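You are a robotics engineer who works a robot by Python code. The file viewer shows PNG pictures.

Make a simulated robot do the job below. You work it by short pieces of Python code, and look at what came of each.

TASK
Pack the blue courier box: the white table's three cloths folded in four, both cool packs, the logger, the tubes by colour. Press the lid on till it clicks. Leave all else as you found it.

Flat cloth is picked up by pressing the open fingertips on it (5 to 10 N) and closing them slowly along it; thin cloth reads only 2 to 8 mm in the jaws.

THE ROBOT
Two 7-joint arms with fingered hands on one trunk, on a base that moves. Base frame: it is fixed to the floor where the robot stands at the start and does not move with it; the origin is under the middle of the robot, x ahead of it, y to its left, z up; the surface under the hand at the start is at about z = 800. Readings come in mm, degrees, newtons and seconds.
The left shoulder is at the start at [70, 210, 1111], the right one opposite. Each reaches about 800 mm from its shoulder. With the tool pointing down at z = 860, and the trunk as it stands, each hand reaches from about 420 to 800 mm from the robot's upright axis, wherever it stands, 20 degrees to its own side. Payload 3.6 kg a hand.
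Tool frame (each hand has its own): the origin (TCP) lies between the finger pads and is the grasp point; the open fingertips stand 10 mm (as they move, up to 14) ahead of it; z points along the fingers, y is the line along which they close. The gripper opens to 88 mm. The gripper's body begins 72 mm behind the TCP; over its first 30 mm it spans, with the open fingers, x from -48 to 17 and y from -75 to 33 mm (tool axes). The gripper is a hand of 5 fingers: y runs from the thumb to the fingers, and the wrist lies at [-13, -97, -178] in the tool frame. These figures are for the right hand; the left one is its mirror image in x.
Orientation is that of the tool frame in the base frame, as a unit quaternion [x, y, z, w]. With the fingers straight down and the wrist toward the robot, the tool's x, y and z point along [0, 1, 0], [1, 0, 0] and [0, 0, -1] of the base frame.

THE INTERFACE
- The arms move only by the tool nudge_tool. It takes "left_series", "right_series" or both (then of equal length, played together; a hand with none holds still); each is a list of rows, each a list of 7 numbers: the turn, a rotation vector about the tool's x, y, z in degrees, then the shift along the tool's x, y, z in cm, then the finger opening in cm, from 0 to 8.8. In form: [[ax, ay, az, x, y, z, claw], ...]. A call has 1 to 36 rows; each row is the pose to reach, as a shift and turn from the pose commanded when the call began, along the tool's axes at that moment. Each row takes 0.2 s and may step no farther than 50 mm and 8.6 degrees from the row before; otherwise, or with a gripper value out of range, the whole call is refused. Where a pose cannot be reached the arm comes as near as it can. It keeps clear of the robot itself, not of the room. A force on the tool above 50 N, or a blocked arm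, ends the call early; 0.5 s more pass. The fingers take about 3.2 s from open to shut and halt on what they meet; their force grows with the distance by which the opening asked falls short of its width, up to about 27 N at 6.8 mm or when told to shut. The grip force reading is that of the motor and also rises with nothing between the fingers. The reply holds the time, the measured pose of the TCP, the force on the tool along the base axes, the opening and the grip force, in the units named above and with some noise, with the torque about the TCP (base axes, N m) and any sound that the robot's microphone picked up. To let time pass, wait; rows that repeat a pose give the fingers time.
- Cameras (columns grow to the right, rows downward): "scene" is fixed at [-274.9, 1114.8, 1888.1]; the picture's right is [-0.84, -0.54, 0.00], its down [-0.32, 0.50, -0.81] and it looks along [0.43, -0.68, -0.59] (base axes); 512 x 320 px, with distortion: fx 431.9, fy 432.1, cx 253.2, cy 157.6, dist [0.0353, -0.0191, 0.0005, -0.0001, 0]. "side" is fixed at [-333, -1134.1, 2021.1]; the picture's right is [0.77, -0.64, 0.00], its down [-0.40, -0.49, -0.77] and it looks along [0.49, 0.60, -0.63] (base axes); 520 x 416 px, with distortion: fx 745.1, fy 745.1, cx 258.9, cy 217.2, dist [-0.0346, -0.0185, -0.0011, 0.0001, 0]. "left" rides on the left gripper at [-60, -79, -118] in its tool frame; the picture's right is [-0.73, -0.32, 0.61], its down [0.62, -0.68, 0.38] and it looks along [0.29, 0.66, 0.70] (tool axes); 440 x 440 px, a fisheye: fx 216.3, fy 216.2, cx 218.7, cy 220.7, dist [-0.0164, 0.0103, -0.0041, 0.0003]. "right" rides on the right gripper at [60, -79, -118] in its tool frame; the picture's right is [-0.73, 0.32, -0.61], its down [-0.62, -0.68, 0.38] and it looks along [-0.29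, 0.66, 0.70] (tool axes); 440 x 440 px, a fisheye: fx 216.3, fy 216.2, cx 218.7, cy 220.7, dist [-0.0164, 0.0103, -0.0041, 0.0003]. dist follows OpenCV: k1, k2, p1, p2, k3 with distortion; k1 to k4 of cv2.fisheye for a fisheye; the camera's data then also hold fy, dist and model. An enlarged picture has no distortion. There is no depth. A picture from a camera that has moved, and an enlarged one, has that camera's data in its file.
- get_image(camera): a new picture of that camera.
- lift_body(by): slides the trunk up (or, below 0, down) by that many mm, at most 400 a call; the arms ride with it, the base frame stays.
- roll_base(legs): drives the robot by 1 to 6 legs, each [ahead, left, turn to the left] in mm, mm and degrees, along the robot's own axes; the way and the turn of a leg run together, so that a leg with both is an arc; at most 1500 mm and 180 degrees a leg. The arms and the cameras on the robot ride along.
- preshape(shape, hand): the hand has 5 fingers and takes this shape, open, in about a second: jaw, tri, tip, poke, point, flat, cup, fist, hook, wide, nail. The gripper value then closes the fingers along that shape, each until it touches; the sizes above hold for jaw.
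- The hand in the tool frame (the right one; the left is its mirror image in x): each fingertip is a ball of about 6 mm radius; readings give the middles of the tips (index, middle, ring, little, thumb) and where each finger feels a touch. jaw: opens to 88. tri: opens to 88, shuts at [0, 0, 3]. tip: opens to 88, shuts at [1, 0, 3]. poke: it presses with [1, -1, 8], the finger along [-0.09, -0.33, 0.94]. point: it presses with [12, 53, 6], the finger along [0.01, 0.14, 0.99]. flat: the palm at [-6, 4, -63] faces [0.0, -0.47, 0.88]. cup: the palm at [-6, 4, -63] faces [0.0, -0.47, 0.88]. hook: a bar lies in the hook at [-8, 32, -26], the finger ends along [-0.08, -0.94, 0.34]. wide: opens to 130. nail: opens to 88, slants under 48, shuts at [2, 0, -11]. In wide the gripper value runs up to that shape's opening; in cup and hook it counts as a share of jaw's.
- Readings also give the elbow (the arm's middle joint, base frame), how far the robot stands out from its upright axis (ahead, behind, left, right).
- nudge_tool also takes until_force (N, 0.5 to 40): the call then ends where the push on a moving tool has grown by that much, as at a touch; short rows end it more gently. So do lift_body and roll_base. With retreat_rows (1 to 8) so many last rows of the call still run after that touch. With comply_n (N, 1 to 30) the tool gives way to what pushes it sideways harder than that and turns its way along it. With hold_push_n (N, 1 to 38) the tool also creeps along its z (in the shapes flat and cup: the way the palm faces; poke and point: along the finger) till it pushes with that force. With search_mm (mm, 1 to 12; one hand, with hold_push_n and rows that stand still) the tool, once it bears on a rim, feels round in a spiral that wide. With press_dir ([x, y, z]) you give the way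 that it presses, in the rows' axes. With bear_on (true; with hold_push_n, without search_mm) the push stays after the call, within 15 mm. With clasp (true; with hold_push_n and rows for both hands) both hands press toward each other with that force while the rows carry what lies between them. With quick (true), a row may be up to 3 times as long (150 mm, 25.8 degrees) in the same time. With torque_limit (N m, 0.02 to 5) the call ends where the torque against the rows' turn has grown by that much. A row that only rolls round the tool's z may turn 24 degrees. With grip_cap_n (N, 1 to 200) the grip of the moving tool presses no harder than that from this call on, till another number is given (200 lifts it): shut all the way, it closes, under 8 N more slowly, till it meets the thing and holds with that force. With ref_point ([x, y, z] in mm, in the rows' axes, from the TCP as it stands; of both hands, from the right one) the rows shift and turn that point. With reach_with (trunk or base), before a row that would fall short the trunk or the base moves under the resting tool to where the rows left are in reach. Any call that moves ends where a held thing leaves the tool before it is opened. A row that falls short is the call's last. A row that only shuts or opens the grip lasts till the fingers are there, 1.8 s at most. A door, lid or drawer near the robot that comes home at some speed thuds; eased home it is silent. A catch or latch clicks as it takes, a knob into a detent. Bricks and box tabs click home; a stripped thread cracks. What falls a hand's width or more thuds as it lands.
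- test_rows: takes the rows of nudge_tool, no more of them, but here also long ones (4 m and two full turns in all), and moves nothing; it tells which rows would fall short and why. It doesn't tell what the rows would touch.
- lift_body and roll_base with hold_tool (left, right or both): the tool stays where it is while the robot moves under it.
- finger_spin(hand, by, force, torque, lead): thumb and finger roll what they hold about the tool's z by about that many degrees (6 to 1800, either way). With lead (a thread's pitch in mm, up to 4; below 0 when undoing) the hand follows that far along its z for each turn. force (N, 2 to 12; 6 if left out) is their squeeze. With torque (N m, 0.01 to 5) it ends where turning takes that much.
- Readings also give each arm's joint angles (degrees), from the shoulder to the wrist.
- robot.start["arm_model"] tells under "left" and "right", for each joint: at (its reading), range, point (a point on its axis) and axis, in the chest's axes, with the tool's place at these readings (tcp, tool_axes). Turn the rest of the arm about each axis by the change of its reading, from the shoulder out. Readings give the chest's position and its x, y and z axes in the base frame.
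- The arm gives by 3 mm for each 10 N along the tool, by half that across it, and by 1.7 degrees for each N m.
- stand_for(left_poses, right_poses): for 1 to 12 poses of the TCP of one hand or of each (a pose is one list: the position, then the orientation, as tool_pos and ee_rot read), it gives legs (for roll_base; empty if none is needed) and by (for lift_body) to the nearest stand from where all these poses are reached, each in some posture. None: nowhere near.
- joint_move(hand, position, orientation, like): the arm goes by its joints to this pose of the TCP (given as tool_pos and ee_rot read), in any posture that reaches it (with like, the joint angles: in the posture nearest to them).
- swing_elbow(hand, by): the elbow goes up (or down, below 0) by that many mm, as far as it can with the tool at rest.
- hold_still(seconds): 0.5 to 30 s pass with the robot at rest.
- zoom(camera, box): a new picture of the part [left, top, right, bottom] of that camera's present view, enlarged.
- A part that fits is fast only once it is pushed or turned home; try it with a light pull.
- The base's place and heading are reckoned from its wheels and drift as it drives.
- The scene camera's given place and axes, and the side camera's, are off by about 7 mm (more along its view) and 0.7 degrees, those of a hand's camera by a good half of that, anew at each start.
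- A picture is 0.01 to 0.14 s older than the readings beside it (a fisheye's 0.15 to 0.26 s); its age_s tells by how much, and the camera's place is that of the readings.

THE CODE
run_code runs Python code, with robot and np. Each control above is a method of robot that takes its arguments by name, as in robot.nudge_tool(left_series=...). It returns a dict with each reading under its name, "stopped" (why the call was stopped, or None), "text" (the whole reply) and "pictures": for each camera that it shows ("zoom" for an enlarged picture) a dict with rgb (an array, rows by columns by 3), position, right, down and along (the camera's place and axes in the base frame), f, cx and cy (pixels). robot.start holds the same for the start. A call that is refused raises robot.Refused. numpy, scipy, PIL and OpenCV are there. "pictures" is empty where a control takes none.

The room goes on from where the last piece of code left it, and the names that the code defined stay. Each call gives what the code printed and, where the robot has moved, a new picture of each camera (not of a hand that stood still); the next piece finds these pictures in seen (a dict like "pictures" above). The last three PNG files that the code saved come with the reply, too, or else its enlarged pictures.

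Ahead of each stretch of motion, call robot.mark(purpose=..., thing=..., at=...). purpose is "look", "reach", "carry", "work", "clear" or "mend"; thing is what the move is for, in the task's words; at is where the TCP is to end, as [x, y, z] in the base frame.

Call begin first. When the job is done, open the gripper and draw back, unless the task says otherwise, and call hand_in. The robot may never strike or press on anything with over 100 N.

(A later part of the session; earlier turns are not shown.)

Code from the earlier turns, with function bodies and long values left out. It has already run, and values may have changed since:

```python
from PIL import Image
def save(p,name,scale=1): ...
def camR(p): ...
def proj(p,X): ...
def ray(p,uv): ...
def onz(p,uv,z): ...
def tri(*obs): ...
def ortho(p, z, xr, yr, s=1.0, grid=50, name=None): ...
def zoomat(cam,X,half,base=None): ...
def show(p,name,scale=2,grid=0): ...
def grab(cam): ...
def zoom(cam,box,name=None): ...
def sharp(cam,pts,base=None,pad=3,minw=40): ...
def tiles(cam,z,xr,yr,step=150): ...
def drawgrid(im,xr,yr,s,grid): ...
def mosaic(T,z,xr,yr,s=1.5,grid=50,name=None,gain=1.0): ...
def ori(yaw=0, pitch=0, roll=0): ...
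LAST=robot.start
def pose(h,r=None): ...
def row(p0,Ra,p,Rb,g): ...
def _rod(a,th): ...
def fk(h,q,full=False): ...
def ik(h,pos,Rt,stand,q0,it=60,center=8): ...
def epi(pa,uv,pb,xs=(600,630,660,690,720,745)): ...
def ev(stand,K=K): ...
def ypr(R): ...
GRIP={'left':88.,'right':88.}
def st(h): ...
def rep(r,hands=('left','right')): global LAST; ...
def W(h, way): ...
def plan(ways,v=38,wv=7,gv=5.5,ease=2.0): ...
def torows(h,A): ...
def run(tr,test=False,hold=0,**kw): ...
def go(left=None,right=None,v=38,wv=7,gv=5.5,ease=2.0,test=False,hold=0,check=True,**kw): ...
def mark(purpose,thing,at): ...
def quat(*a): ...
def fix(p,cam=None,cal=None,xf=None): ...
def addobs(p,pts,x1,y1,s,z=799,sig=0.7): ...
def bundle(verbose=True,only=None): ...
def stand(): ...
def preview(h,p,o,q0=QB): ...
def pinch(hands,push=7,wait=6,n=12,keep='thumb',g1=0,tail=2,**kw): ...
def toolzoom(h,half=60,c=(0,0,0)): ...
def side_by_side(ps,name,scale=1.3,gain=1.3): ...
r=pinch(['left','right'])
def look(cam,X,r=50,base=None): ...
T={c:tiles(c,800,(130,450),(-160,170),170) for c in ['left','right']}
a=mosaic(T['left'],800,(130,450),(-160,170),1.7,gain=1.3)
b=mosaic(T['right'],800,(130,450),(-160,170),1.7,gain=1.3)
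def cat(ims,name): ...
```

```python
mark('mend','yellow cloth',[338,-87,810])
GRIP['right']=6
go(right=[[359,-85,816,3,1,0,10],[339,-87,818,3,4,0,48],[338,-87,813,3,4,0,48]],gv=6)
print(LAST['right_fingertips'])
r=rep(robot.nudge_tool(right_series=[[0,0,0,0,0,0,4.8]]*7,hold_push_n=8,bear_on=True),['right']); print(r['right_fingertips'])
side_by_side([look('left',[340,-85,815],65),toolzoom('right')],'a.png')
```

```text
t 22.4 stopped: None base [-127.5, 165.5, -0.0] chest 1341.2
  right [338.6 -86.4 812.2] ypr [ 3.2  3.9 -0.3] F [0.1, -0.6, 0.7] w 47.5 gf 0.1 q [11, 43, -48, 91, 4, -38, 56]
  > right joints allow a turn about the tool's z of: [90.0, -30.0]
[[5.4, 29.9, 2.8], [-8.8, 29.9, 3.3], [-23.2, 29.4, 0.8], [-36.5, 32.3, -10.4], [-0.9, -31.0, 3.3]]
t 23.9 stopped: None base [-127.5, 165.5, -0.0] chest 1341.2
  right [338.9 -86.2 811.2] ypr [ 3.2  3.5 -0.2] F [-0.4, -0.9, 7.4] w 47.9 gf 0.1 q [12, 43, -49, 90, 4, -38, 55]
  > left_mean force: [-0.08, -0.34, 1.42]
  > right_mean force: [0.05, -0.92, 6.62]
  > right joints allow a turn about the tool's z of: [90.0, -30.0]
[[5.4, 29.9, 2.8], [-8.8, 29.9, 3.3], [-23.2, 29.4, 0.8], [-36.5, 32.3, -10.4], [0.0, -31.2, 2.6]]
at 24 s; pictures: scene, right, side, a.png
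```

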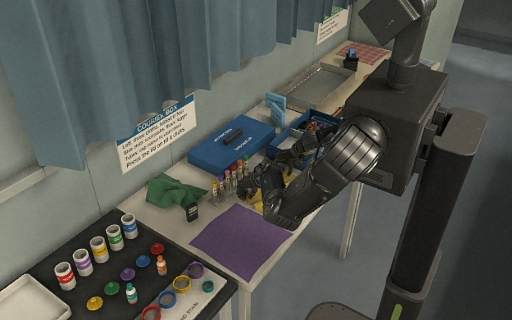

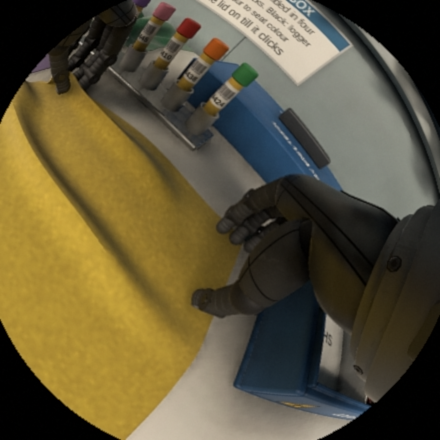

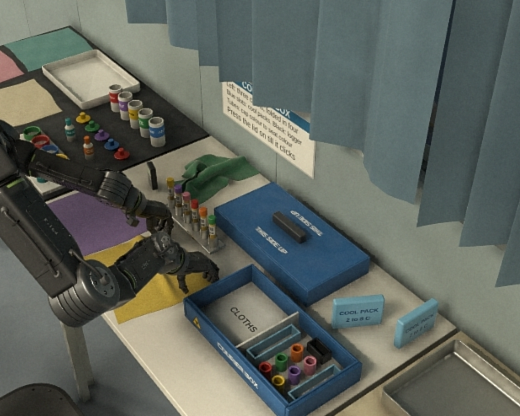

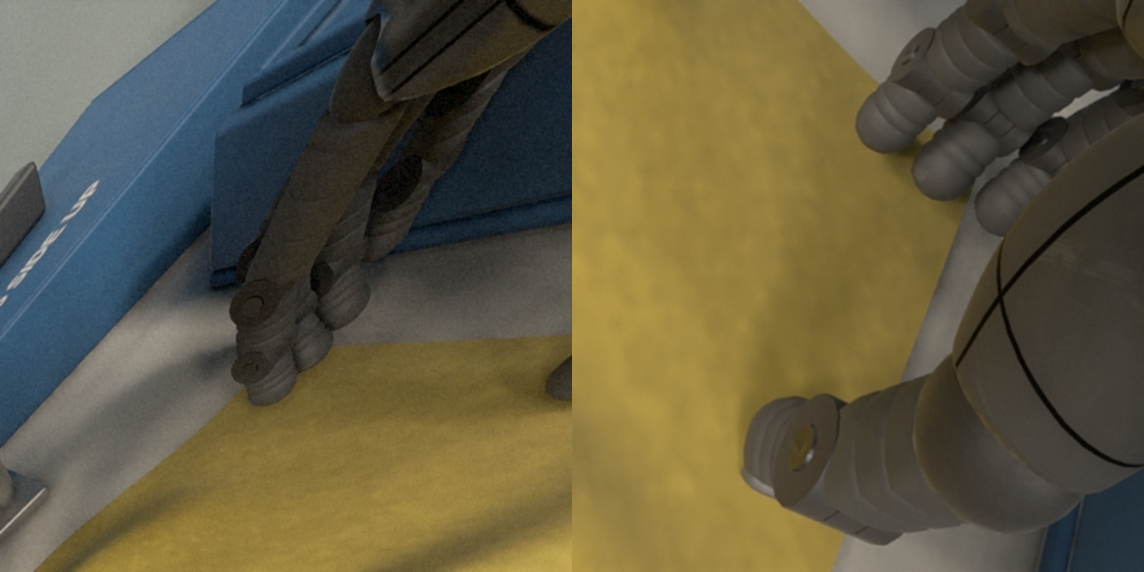

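```python
print(LAST['right_wrist_torque'])
rows=[[a,0,0,0,0,0,4.8] for a in (1.2,2.4,2.8,2.8,2.8,2.8,2.8)]
r=rep(robot.nudge_tool(right_series=rows,hold_push_n=9,bear_on=True),['right']); print(r['right_fingertips'],r['right_wrist_torque'])
def tips(h,r=None):
    p,R=pose(h,r); return p+np.array((r or LAST)[h+'_fingertips'])@R.T
print(tips('right'))
```

```text
[0.04, 0.26, 0.04]
t 25.7 stopped: None base [-127.4, 165.5, -0.0] chest 1341.3
  right [339.1 -86.1 810.2] ypr [ 3.2  1.1 -0.1] F [0.1, -1.8, 9.2] w 48.6 gf 0.0 q [14, 43, -50, 90, 9, -40, 53]
  > left_mean force: [-0.16, -0.18, 1.31]
  > right_mean force: [-0.07, -1.38, 7.79]
  > right joints allow a turn about the tool's z of: [80.0, -30.0]
[[5.4, 29.9, 2.8], [-8.8, 29.9, 3.3], [-23.2, 29.4, 0.8], [-36.5, 32.3, -10.4], [0.6, -30.6, 3.5]] [-0.03, 0.25, 0.05]
[[ 368.7  -79.   807.9]
 [ 369.5  -93.2  807.5]
 [ 369.8 -107.6  810. ]
 [ 373.2 -120.7  821.3]
 [ 308.6  -87.2  806.1]]
at 26 s; pictures: scene, side
```

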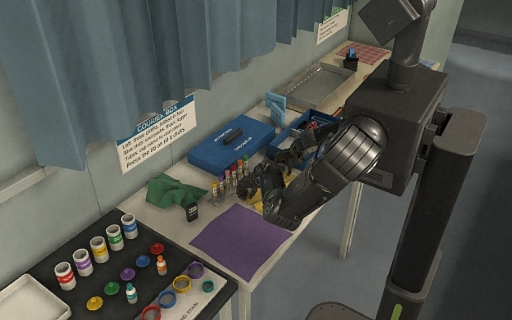

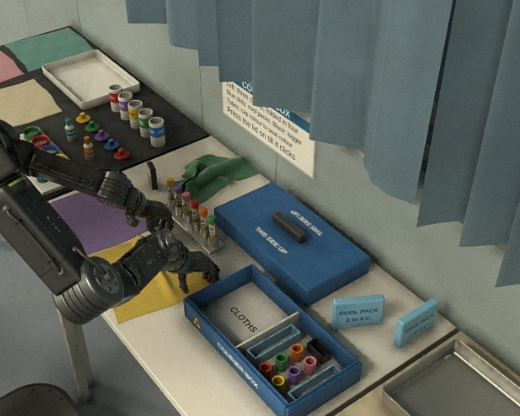

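```python
def lever(h):
    p,R=pose(h); F=R.T@np.array(LAST[h+'_contact_force']); M=R.T@np.array(LAST[h+'_wrist_torque'])*1000
    return round(float((M[0]+9*F[1])/F[2]),1)   # tool y of the centre of pressure
print(lever('right'))
rows=[[a,0,0,0,0,0,4.8] for a in (1.1,1.1,1.1,1.1)]
r=rep(robot.nudge_tool(right_series=rows,hold_push_n=9,bear_on=True),['right']); print(r['right_fingertips'],r['right_wrist_torque'],lever('right'))
if abs(lever('right'))<17:
    pinch(['right'],push=9,wait=0,n=14,keep='mid')
    side_by_side([look('left',[340,-85,815],65),toolzoom('right')],'a.png')
```

```text
-27.5
t 26.8 stopped: None base [-127.5, 165.5, -0.0] chest 1341.2
  right [339.8 -86.  809.9] ypr [3.2 0.2 0.1] F [-0.1, -0.7, 7.6] w 47.9 gf 0.1 q [14, 44, -51, 89, 10, -40, 52]
  > left_mean force: [-0.14, -0.2, 1.19]
  > right_mean force: [-0.63, -1.09, 7.9]
  > right joints allow a turn about the tool's z of: [80.0, -30.0]
[[5.4, 29.9, 2.8], [-8.8, 29.9, 3.3], [-23.2, 29.4, 0.8], [-36.5, 32.3, -10.4], [0.5, -31.7, 3.7]] [-0.03, 0.02, 0.01] -2.7
t 33.5 stopped: None base [-127.5, 165.5, -0.0] chest 1341.3
  right [339.8 -85.4 809. ] ypr [3.2 0.5 0.1] F [0.4, -0.1, 10.3] w 7.0 gf 27.6 q [14, 43, -50, 89, 10, -40, 52]
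  > left_mean force: [-0.3, -0.46, 1.14]
  > right_mean force: [0.69, -0.07, 8.68]
  > right joints allow a turn about the tool's z of: [80.0, -30.0]
right [[3.7, 9.2, 2.0], [-10.0, 9.3, 1.8], [-22.3, 5.3, 0.3], [-34.3, 7.3, -9.4], [1.2, -1.6, -0.1]]
at 34 s; pictures: scene, right, side, a.png
```

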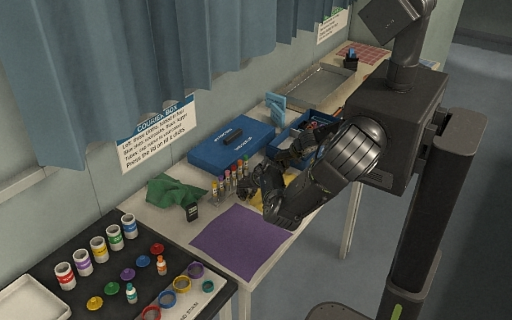

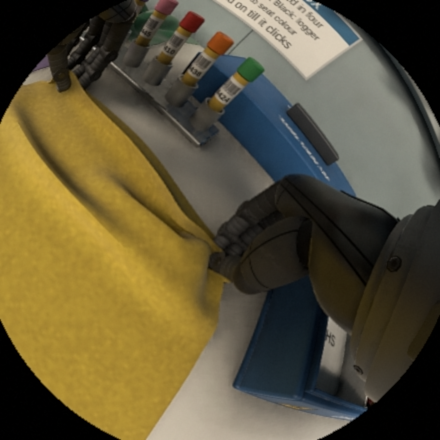

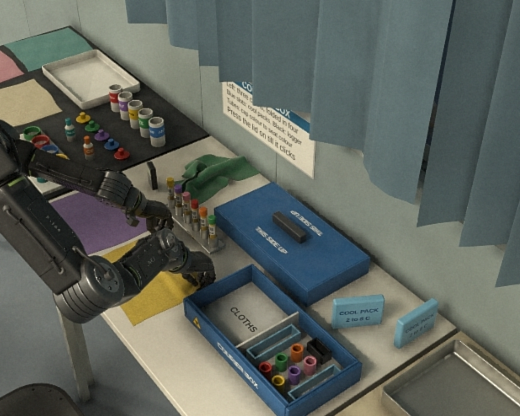

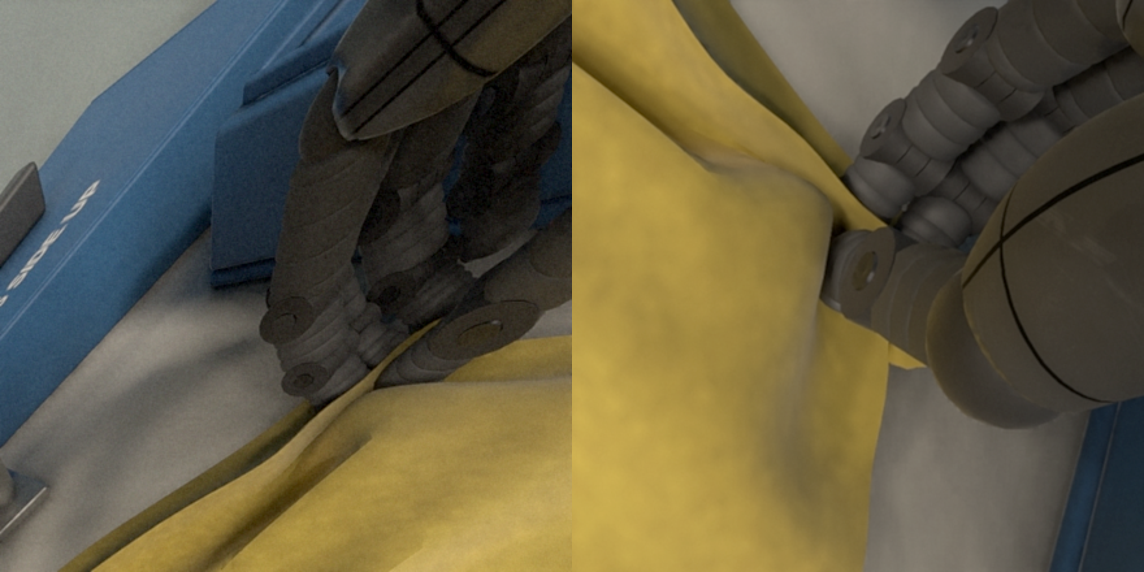

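```python
GRIP['left']=0; GRIP['right']=0
mark('work','yellow cloth',[320,-85,875])
go(left=[[366,106,818,-7,1,0,0],[335,107,875,-7,12,0,0]],right=[[339,-85,819,3,1,0,0],[318,-85,870,3,12,0,0]],v=14,wv=4)
print(LAST['left_fingertips'],LAST['right_fingertips'])
side_by_side([look('left',LAST['right_tool_pos'],85),look('right',LAST['left_tool_pos'],85)],'a.png')
side_by_side([look('side',[300,-60,840],130),look('scene',[320,100,840],130)],'b.png')
```

```text
t 35.6 stopped: None base [-127.5, 165.5, -0.0] chest 1341.2
  left [335.1 106.3 874.2] ypr [-7.  12.   0.1] F [-0.4, 0.3, 0.7] w 1.7 gf 27.1 q [21, 9, -66, 88, -22, -65, 67]
  right [317.7 -85.5 865.9] ypr [ 2.7 11.8 -0.3] F [0.3, 0.7, -0.3] w 5.5 gf 27.0 q [1, 49, -41, 106, -8, -41, 64]
  > left joints allow a turn about the tool's z of: [80.0, -30.0]
  > right joints allow a turn about the tool's z of: [80.0, -50.0]
[[-6.4, 8.1, 3.3], [10.3, 7.7, 2.7], [23.2, 3.0, 0.3], [36.3, 5.8, -10.2], [0.2, -1.1, 0.0]] [[2.6, 8.2, 3.0], [-8.5, 8.2, 3.2], [-22.4, 4.2, -0.4], [-34.3, 6.6, -10.0], [0.3, -2.0, -0.3]]
at 36 s; pictures: scene, right, left, side, a.png, b.png
```

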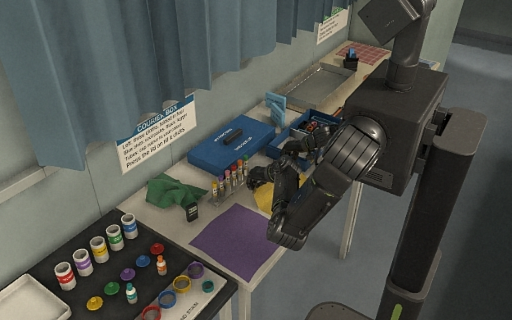

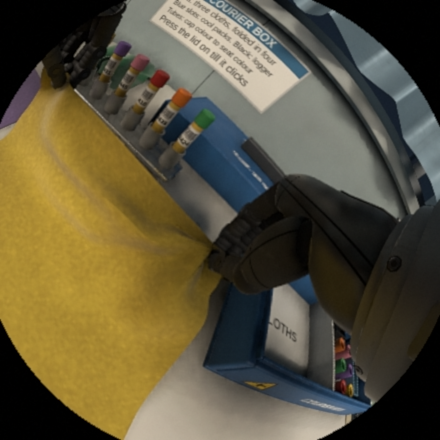

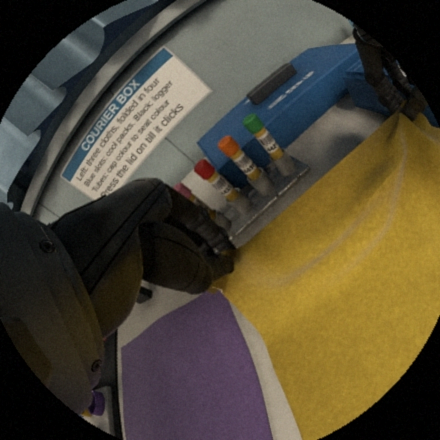

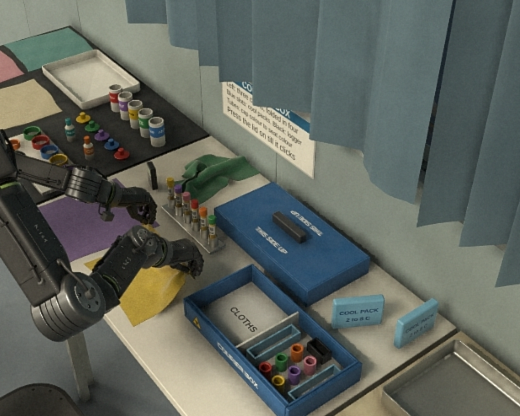

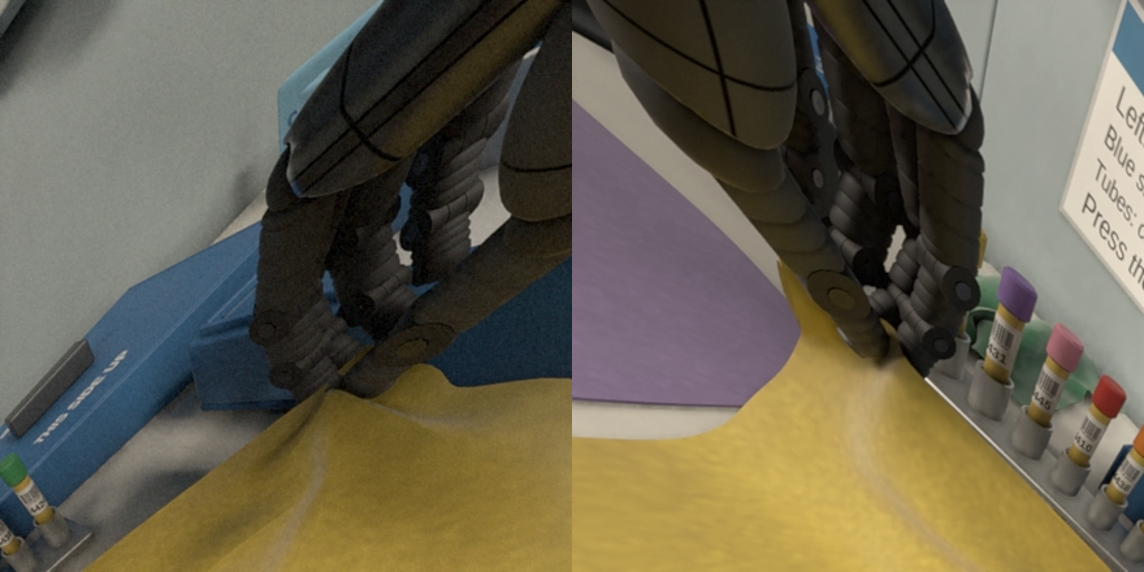

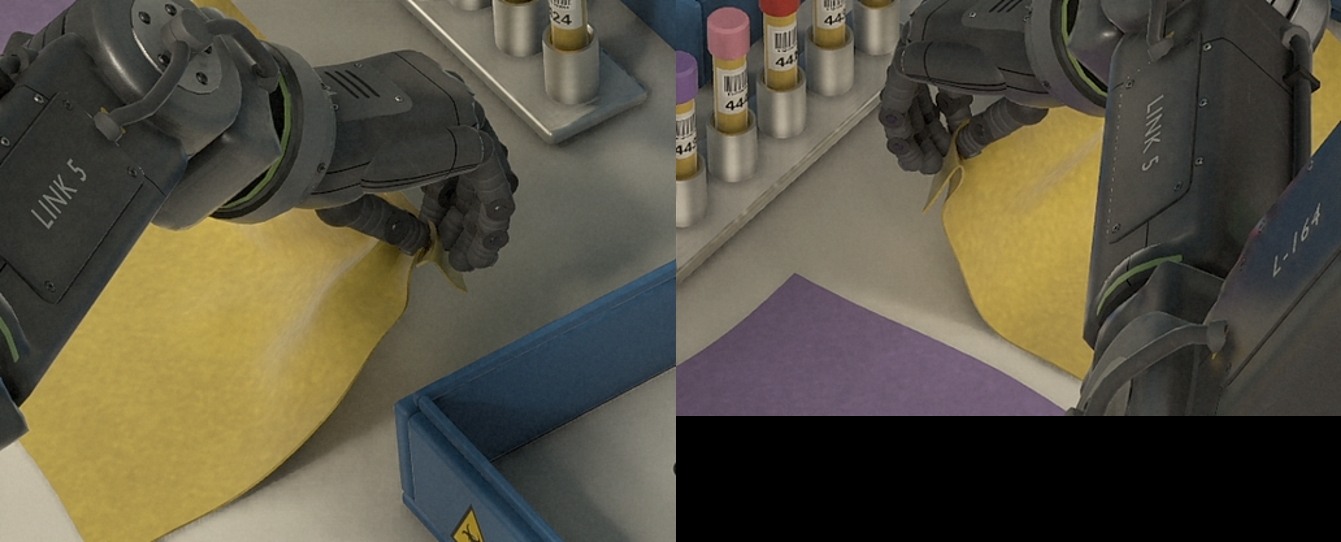

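```python
def top(cams,xr,yr,z=800,s=1.7,name='a.png',step=170,gain=1.3,grid=50):
    T={c:tiles(c,z,xr,yr,step) for c in cams}
    cat([mosaic(T[c],z,xr,yr,s,grid=grid,gain=gain) for c in cams],name); return T
T=top(['side','scene'],(100,440),(-160,180))
```

```text
at 36 s; pictures: a.png
```

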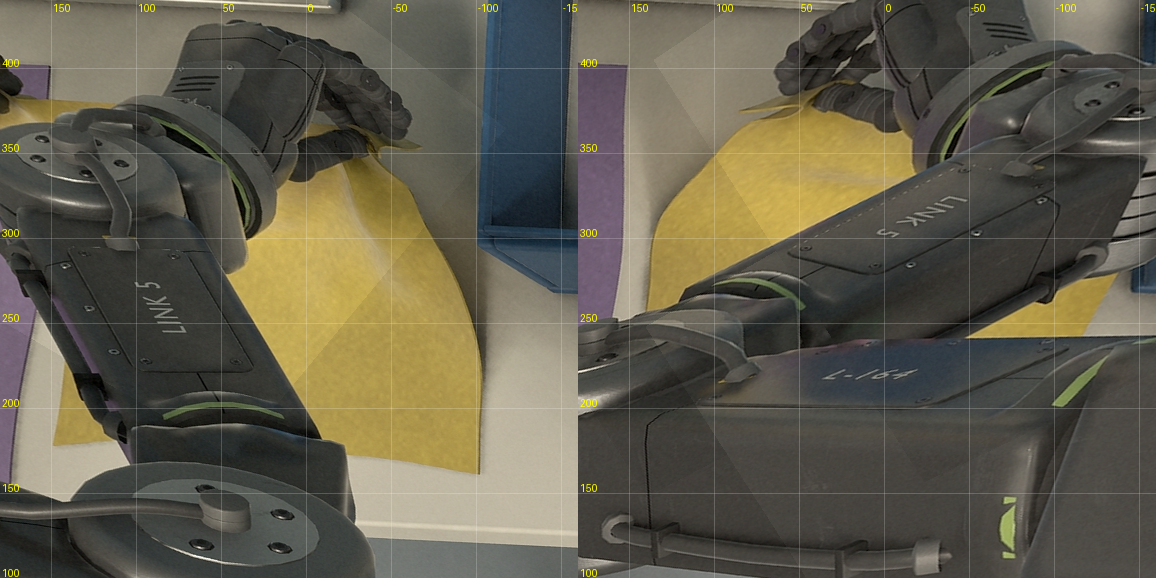

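```python
mark('work','yellow cloth',[216,-76,832])
go(left=[[300,110,888,-8,20],[258,114,873,-9,28],[222,117,834,-9,34]],right=[[285,-82,879,2,20],[247,-79,865,1,28],[215,-76,832,1,34]],v=16,wv=4)
side_by_side([look('left',[215,-60,820],110),look('right',[220,100,820],110)],'a.png')
T=top(['side','left','right'],(100,400),(-140,180),s=1.5,name='b.png')
```

```text
t 38.3 stopped: None base [-127.5, 165.5, -0.0] chest 1340.8
  left [221.5 117.5 834.4] ypr [-8.9 33.9 -0.1] F [-0.7, 0.4, 1.5] w 1.7 gf 27.0 q [6, 15, -80, 86, -67, -65, 100]
  right [214.3 -75.9 832.8] ypr [ 1.  33.8 -0.2] F [0.5, 0.4, -0.6] w 5.3 gf 27.0 q [-31, 32, -24, 101, -92, -29, 119]
  > left joints allow a turn about the tool's z of: [140.0, -50.0]
  > right joints allow a turn about the tool's z of: [90.0, -240.0]
at 38 s; pictures: scene, right, left, side, a.png, b.png
```

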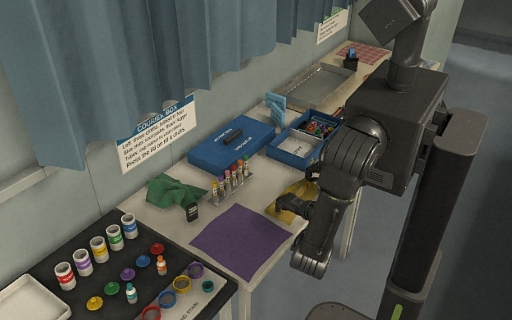

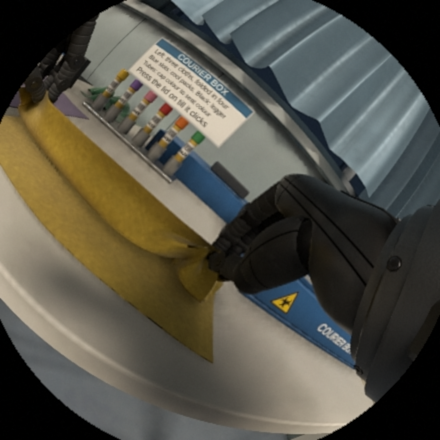

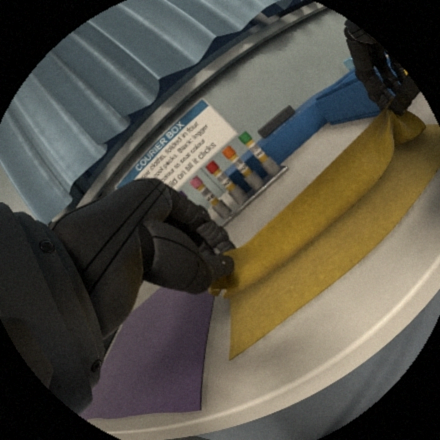

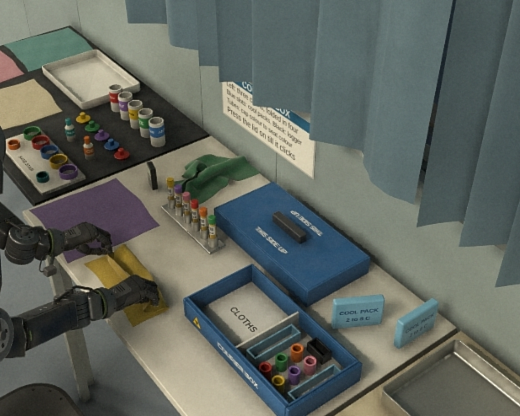

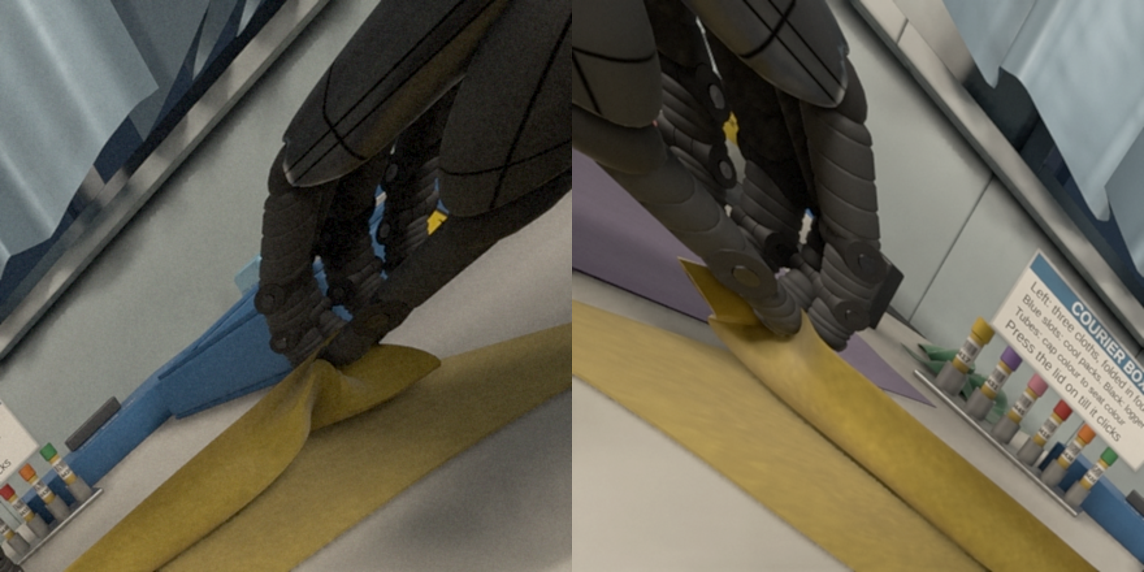

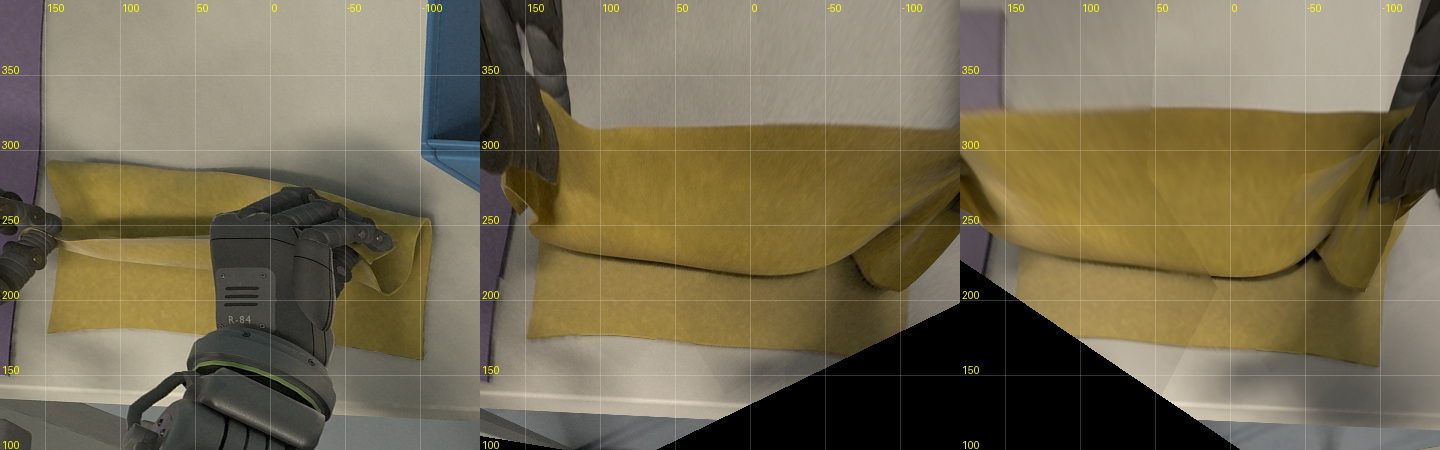

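```python
A=look('side',[225,-85,815],70); B=look('scene',[235,130,815],70); C=look('side',[235,130,815],70)
show(A,'a.png',2,50); show(B,'b.png',2,50); show(C,'c.png',2,50)
```

```text
at 38 s; pictures: a.png, b.png, c.png
```

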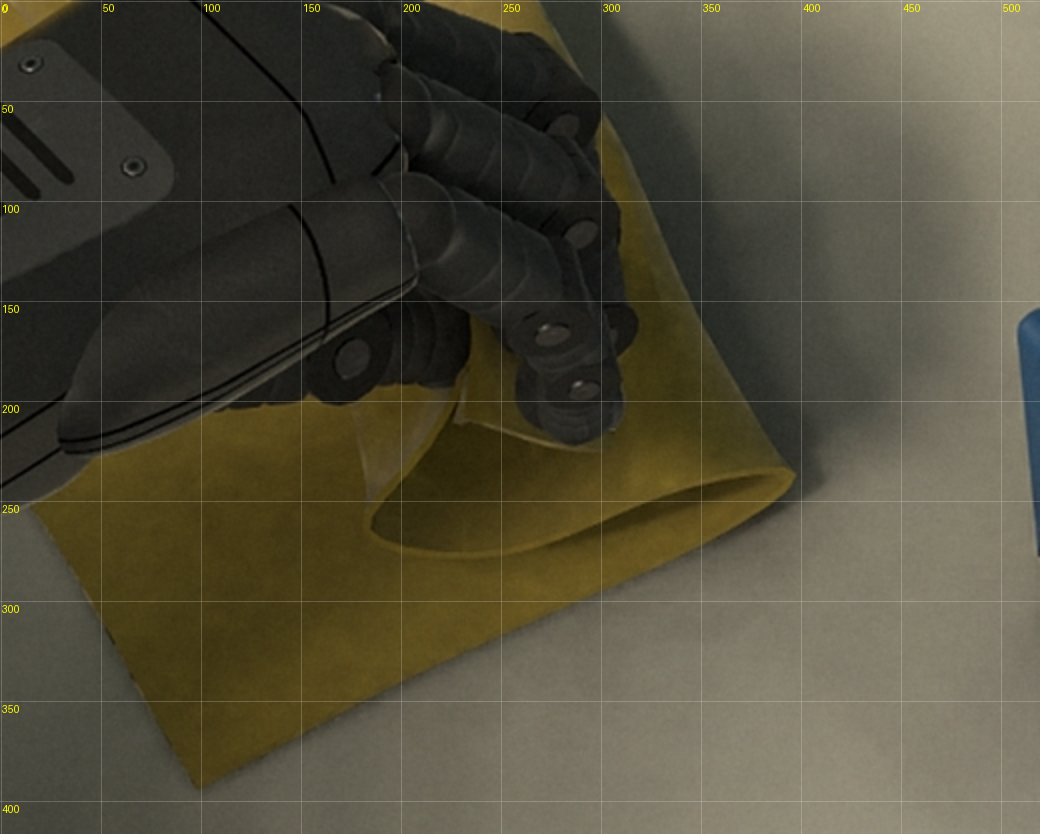

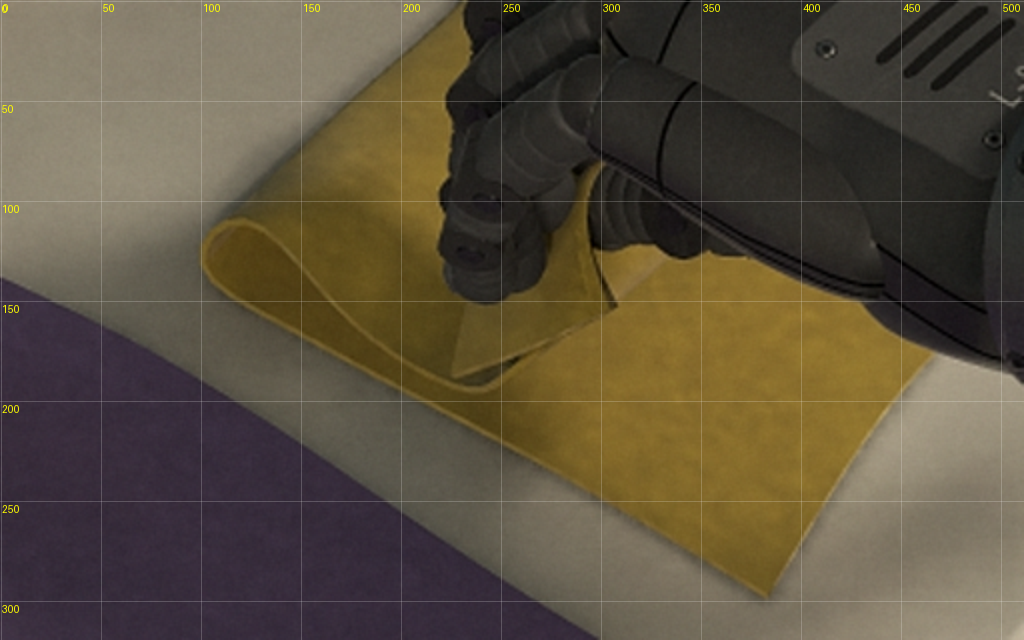

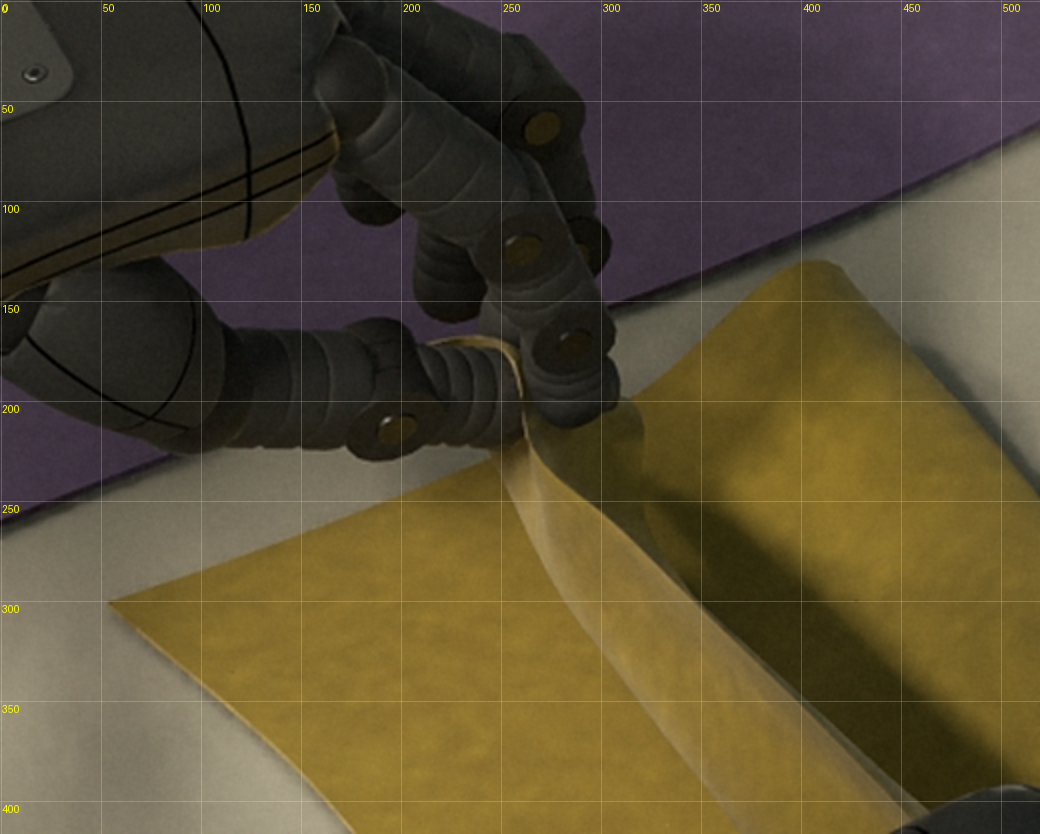

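```python
mark('mend','yellow cloth',[272,-78,826])
go(left=[[278,114,884,-8,24],[333,110,877,-8,16],[332,110,852,-8,22],[290,113,848,-8,28],[248,116,829,-9,32]],
   right=[[250,-79,868,1,24],[305,-83,858,2,16],[310,-83,838,2,22],[292,-81,834,1,28],[272,-78,826,1,32]],v=14,wv=4)
A=look('side',[245,-85,815],80); B=look('scene',[255,130,815],80)
side_by_side([A,B],'a.png')
T=top(['side','left','right'],(100,400),(-140,180),s=1.5,name='b.png')
```

```text
t 43.0 stopped: None base [-127.5, 165.5, -0.0] chest 1341.6
  left [248.3 115.4 829.2] ypr [-9. 32. -0.] F [0.5, -1.8, 0.4] w 1.7 gf 27.2 q [7, 13, -75, 84, -64, -60, 98]
  right [271.5 -77.7 824.8] ypr [ 1.2 31.8 -0.1] F [0.0, 2.4, -0.3] w 5.3 gf 26.8 q [-26, 14, -6, 95, -87, -6, 100]
  > left joints allow a turn about the tool's z of: [130.0, -50.0]
  > right joints allow a turn about the tool's z of: [50.0, -120.0]
at 43 s; pictures: scene, right, left, side, a.png, b.png
```

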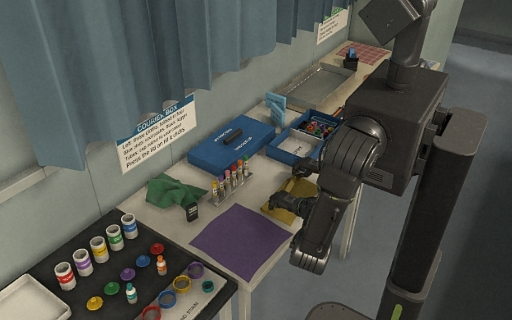

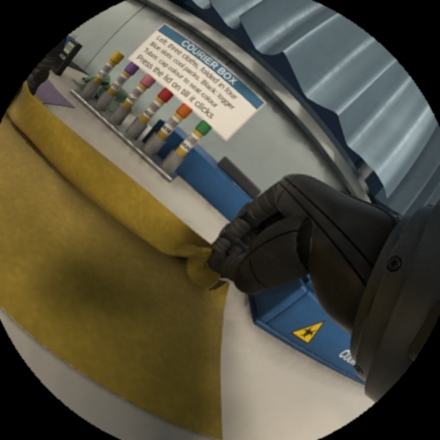

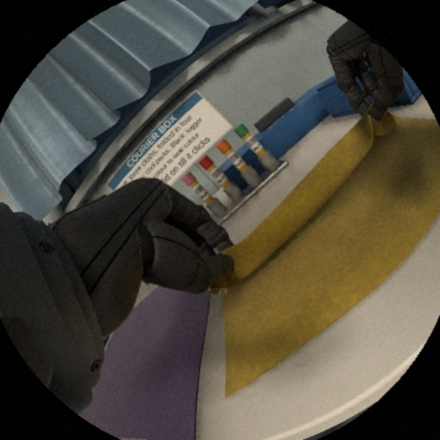

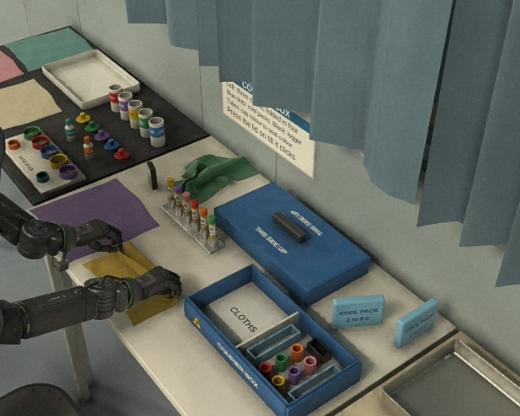

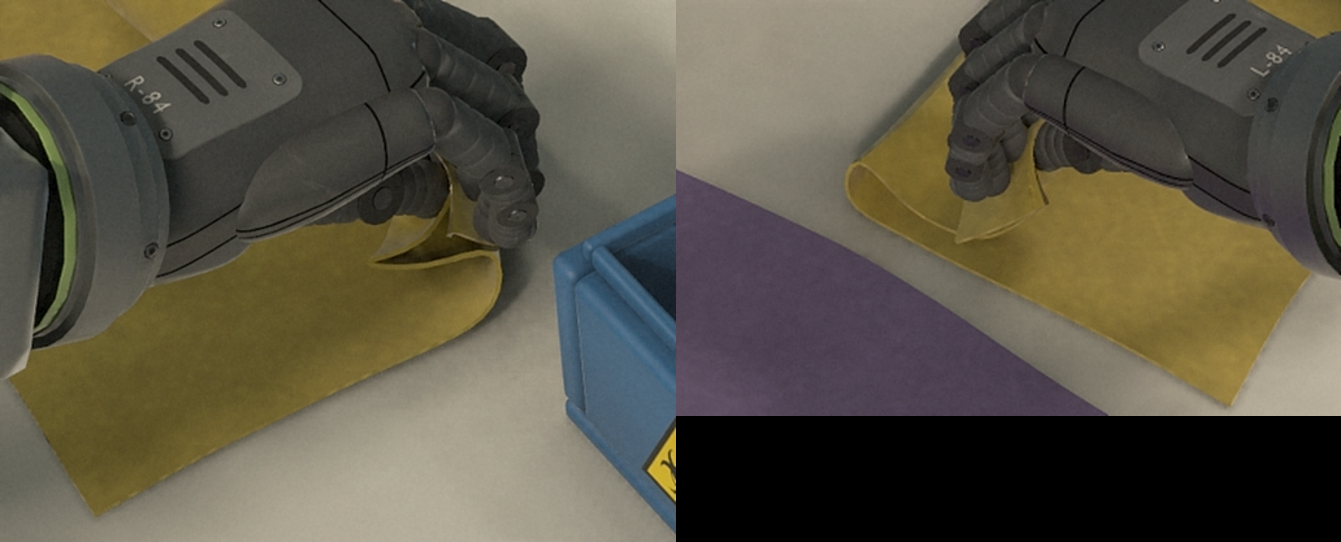

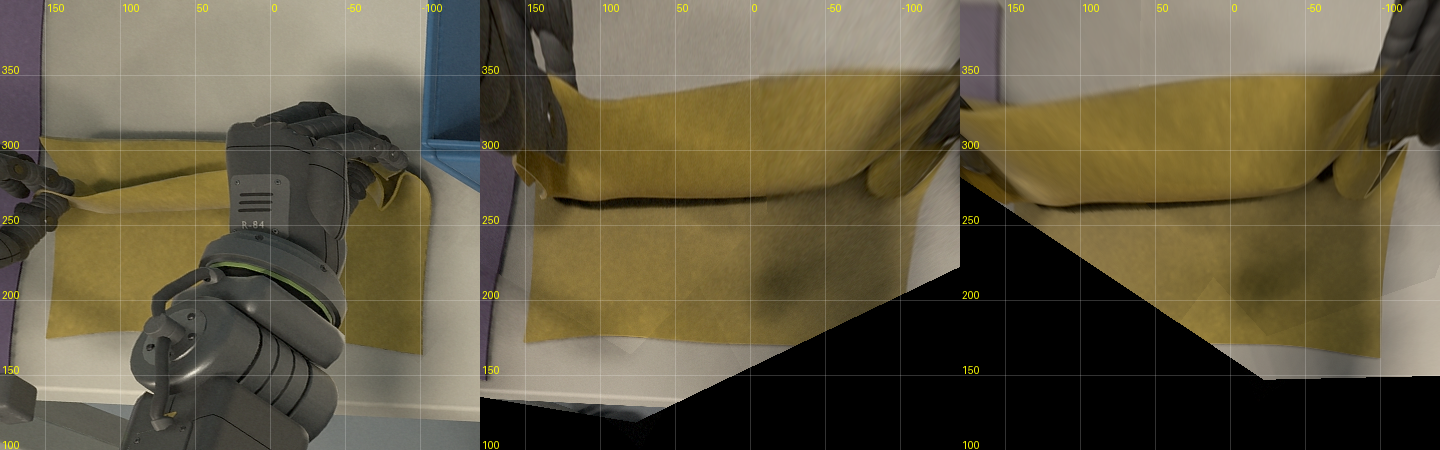

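```python
mark('work','yellow cloth',[242,-75,818])
go(left=[[228,116,818,-9,34]],right=[[243,-75,818,1,34]],v=12,wv=4)
mark('clear','yellow cloth',[232,-75,828])
go(left=[[218,116,827,-9,34,0,28]],right=[[233,-75,827,1,34,0,28]],v=12,gv=5,ease=1,hold=1)
A=look('side',[225,-85,815],80); B=look('scene',[225,130,815],80)
side_by_side([A,B],'a.png')
side_by_side([look('left',[225,-30,815],110),look('right',[220,70,815],110)],'b.png')
```

```text
t 45.1 stopped: None base [-127.5, 165.5, -0.0] chest 1341.0
  left [228.  116.9 817.9] ypr [-9.  33.6  0. ] F [-0.4, 0.1, 1.3] w 1.7 gf 26.7 q [5, 13, -77, 81, -70, -62, 103]
  right [243.8 -75.2 818.4] ypr [ 1.  34.1 -0.1] F [0.4, 0.5, -0.1] w 5.3 gf 26.7 q [-28, 23, -16, 95, -104, -19, 125]
  > left joints allow a turn about the tool's z of: [130.0, -50.0]
  > right joints allow a turn about the tool's z of: [50.0, -130.0]
t 46.9 stopped: None base [-127.5, 165.5, -0.0] chest 1341.4
  left [218.2 116.2 826.4] ypr [-9.  34.4 -0. ] F [-0.3, 1.4, 0.9] w 27.7 gf 0.1 q [5, 14, -79, 84, -70, -64, 102]
  right [233. -76. 827.] ypr [ 1.  34.1 -0.1] F [0.8, -0.9, -0.7] w 26.4 gf 0.1 q [-31, 23, -15, 98, -103, -18, 123]
  > left joints allow a turn about the tool's z of: [140.0, -50.0]
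  > right joints allow a turn about the tool's z of: [50.0, -130.0]
at 47 s; pictures: scene, right, left, side, a.png, b.png
```

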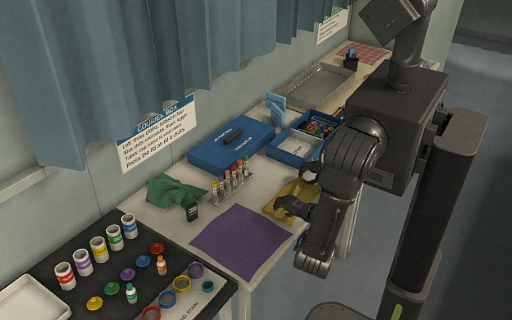

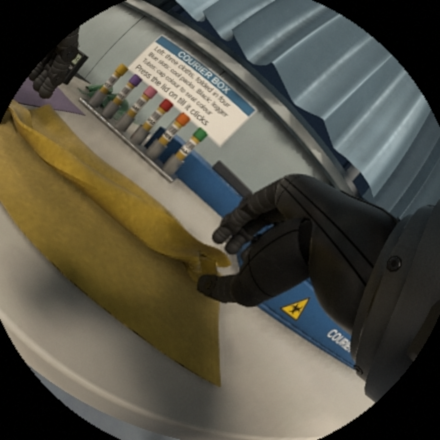

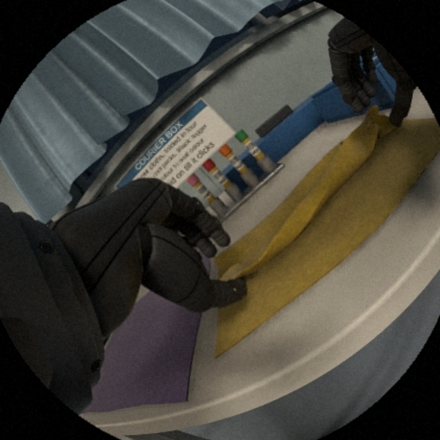

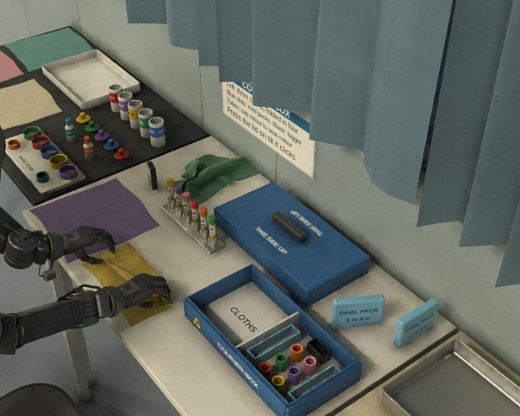

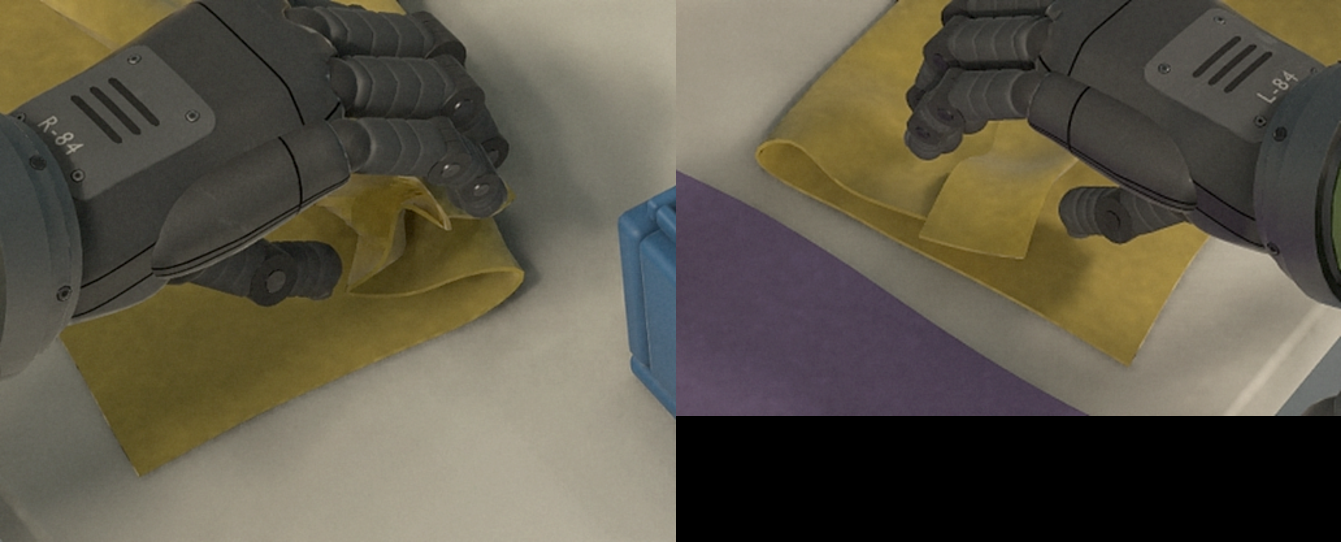

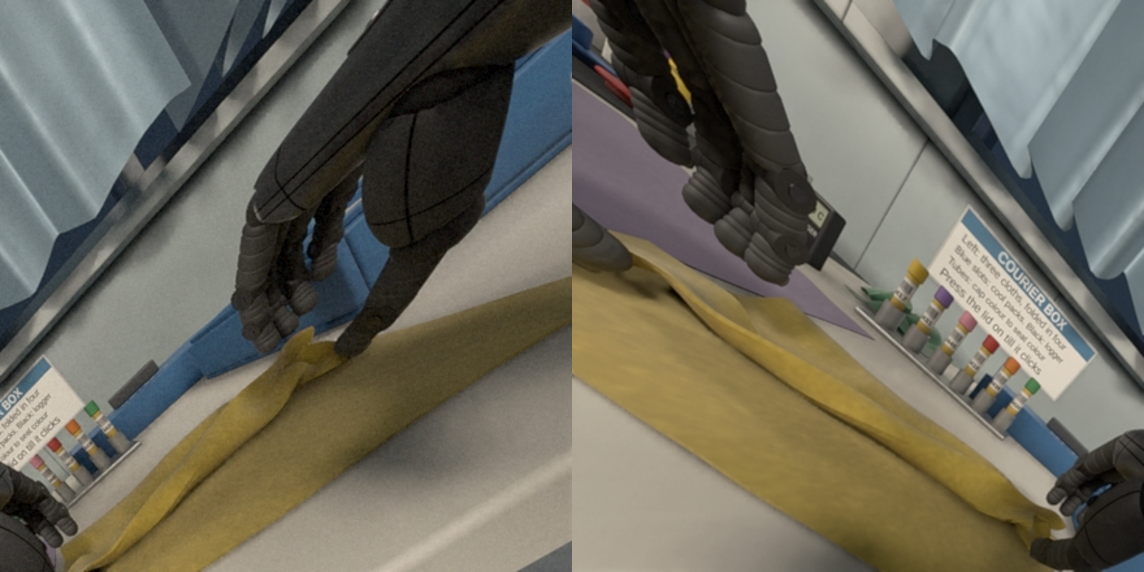

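```python
side_by_side([look('left',[225,115,808],45),look('right',[245,-75,810],45)],'a.png',1.5)
side_by_side([look('side',[225,90,808],70),look('side',[250,-85,810],40)],'b.png',1.4)
side_by_side([look('scene',[225,120,808],50),look('left',[245,-70,810],50)],'c.png',1.4)
```

```text
at 47 s; pictures: a.png, b.png, c.png
```

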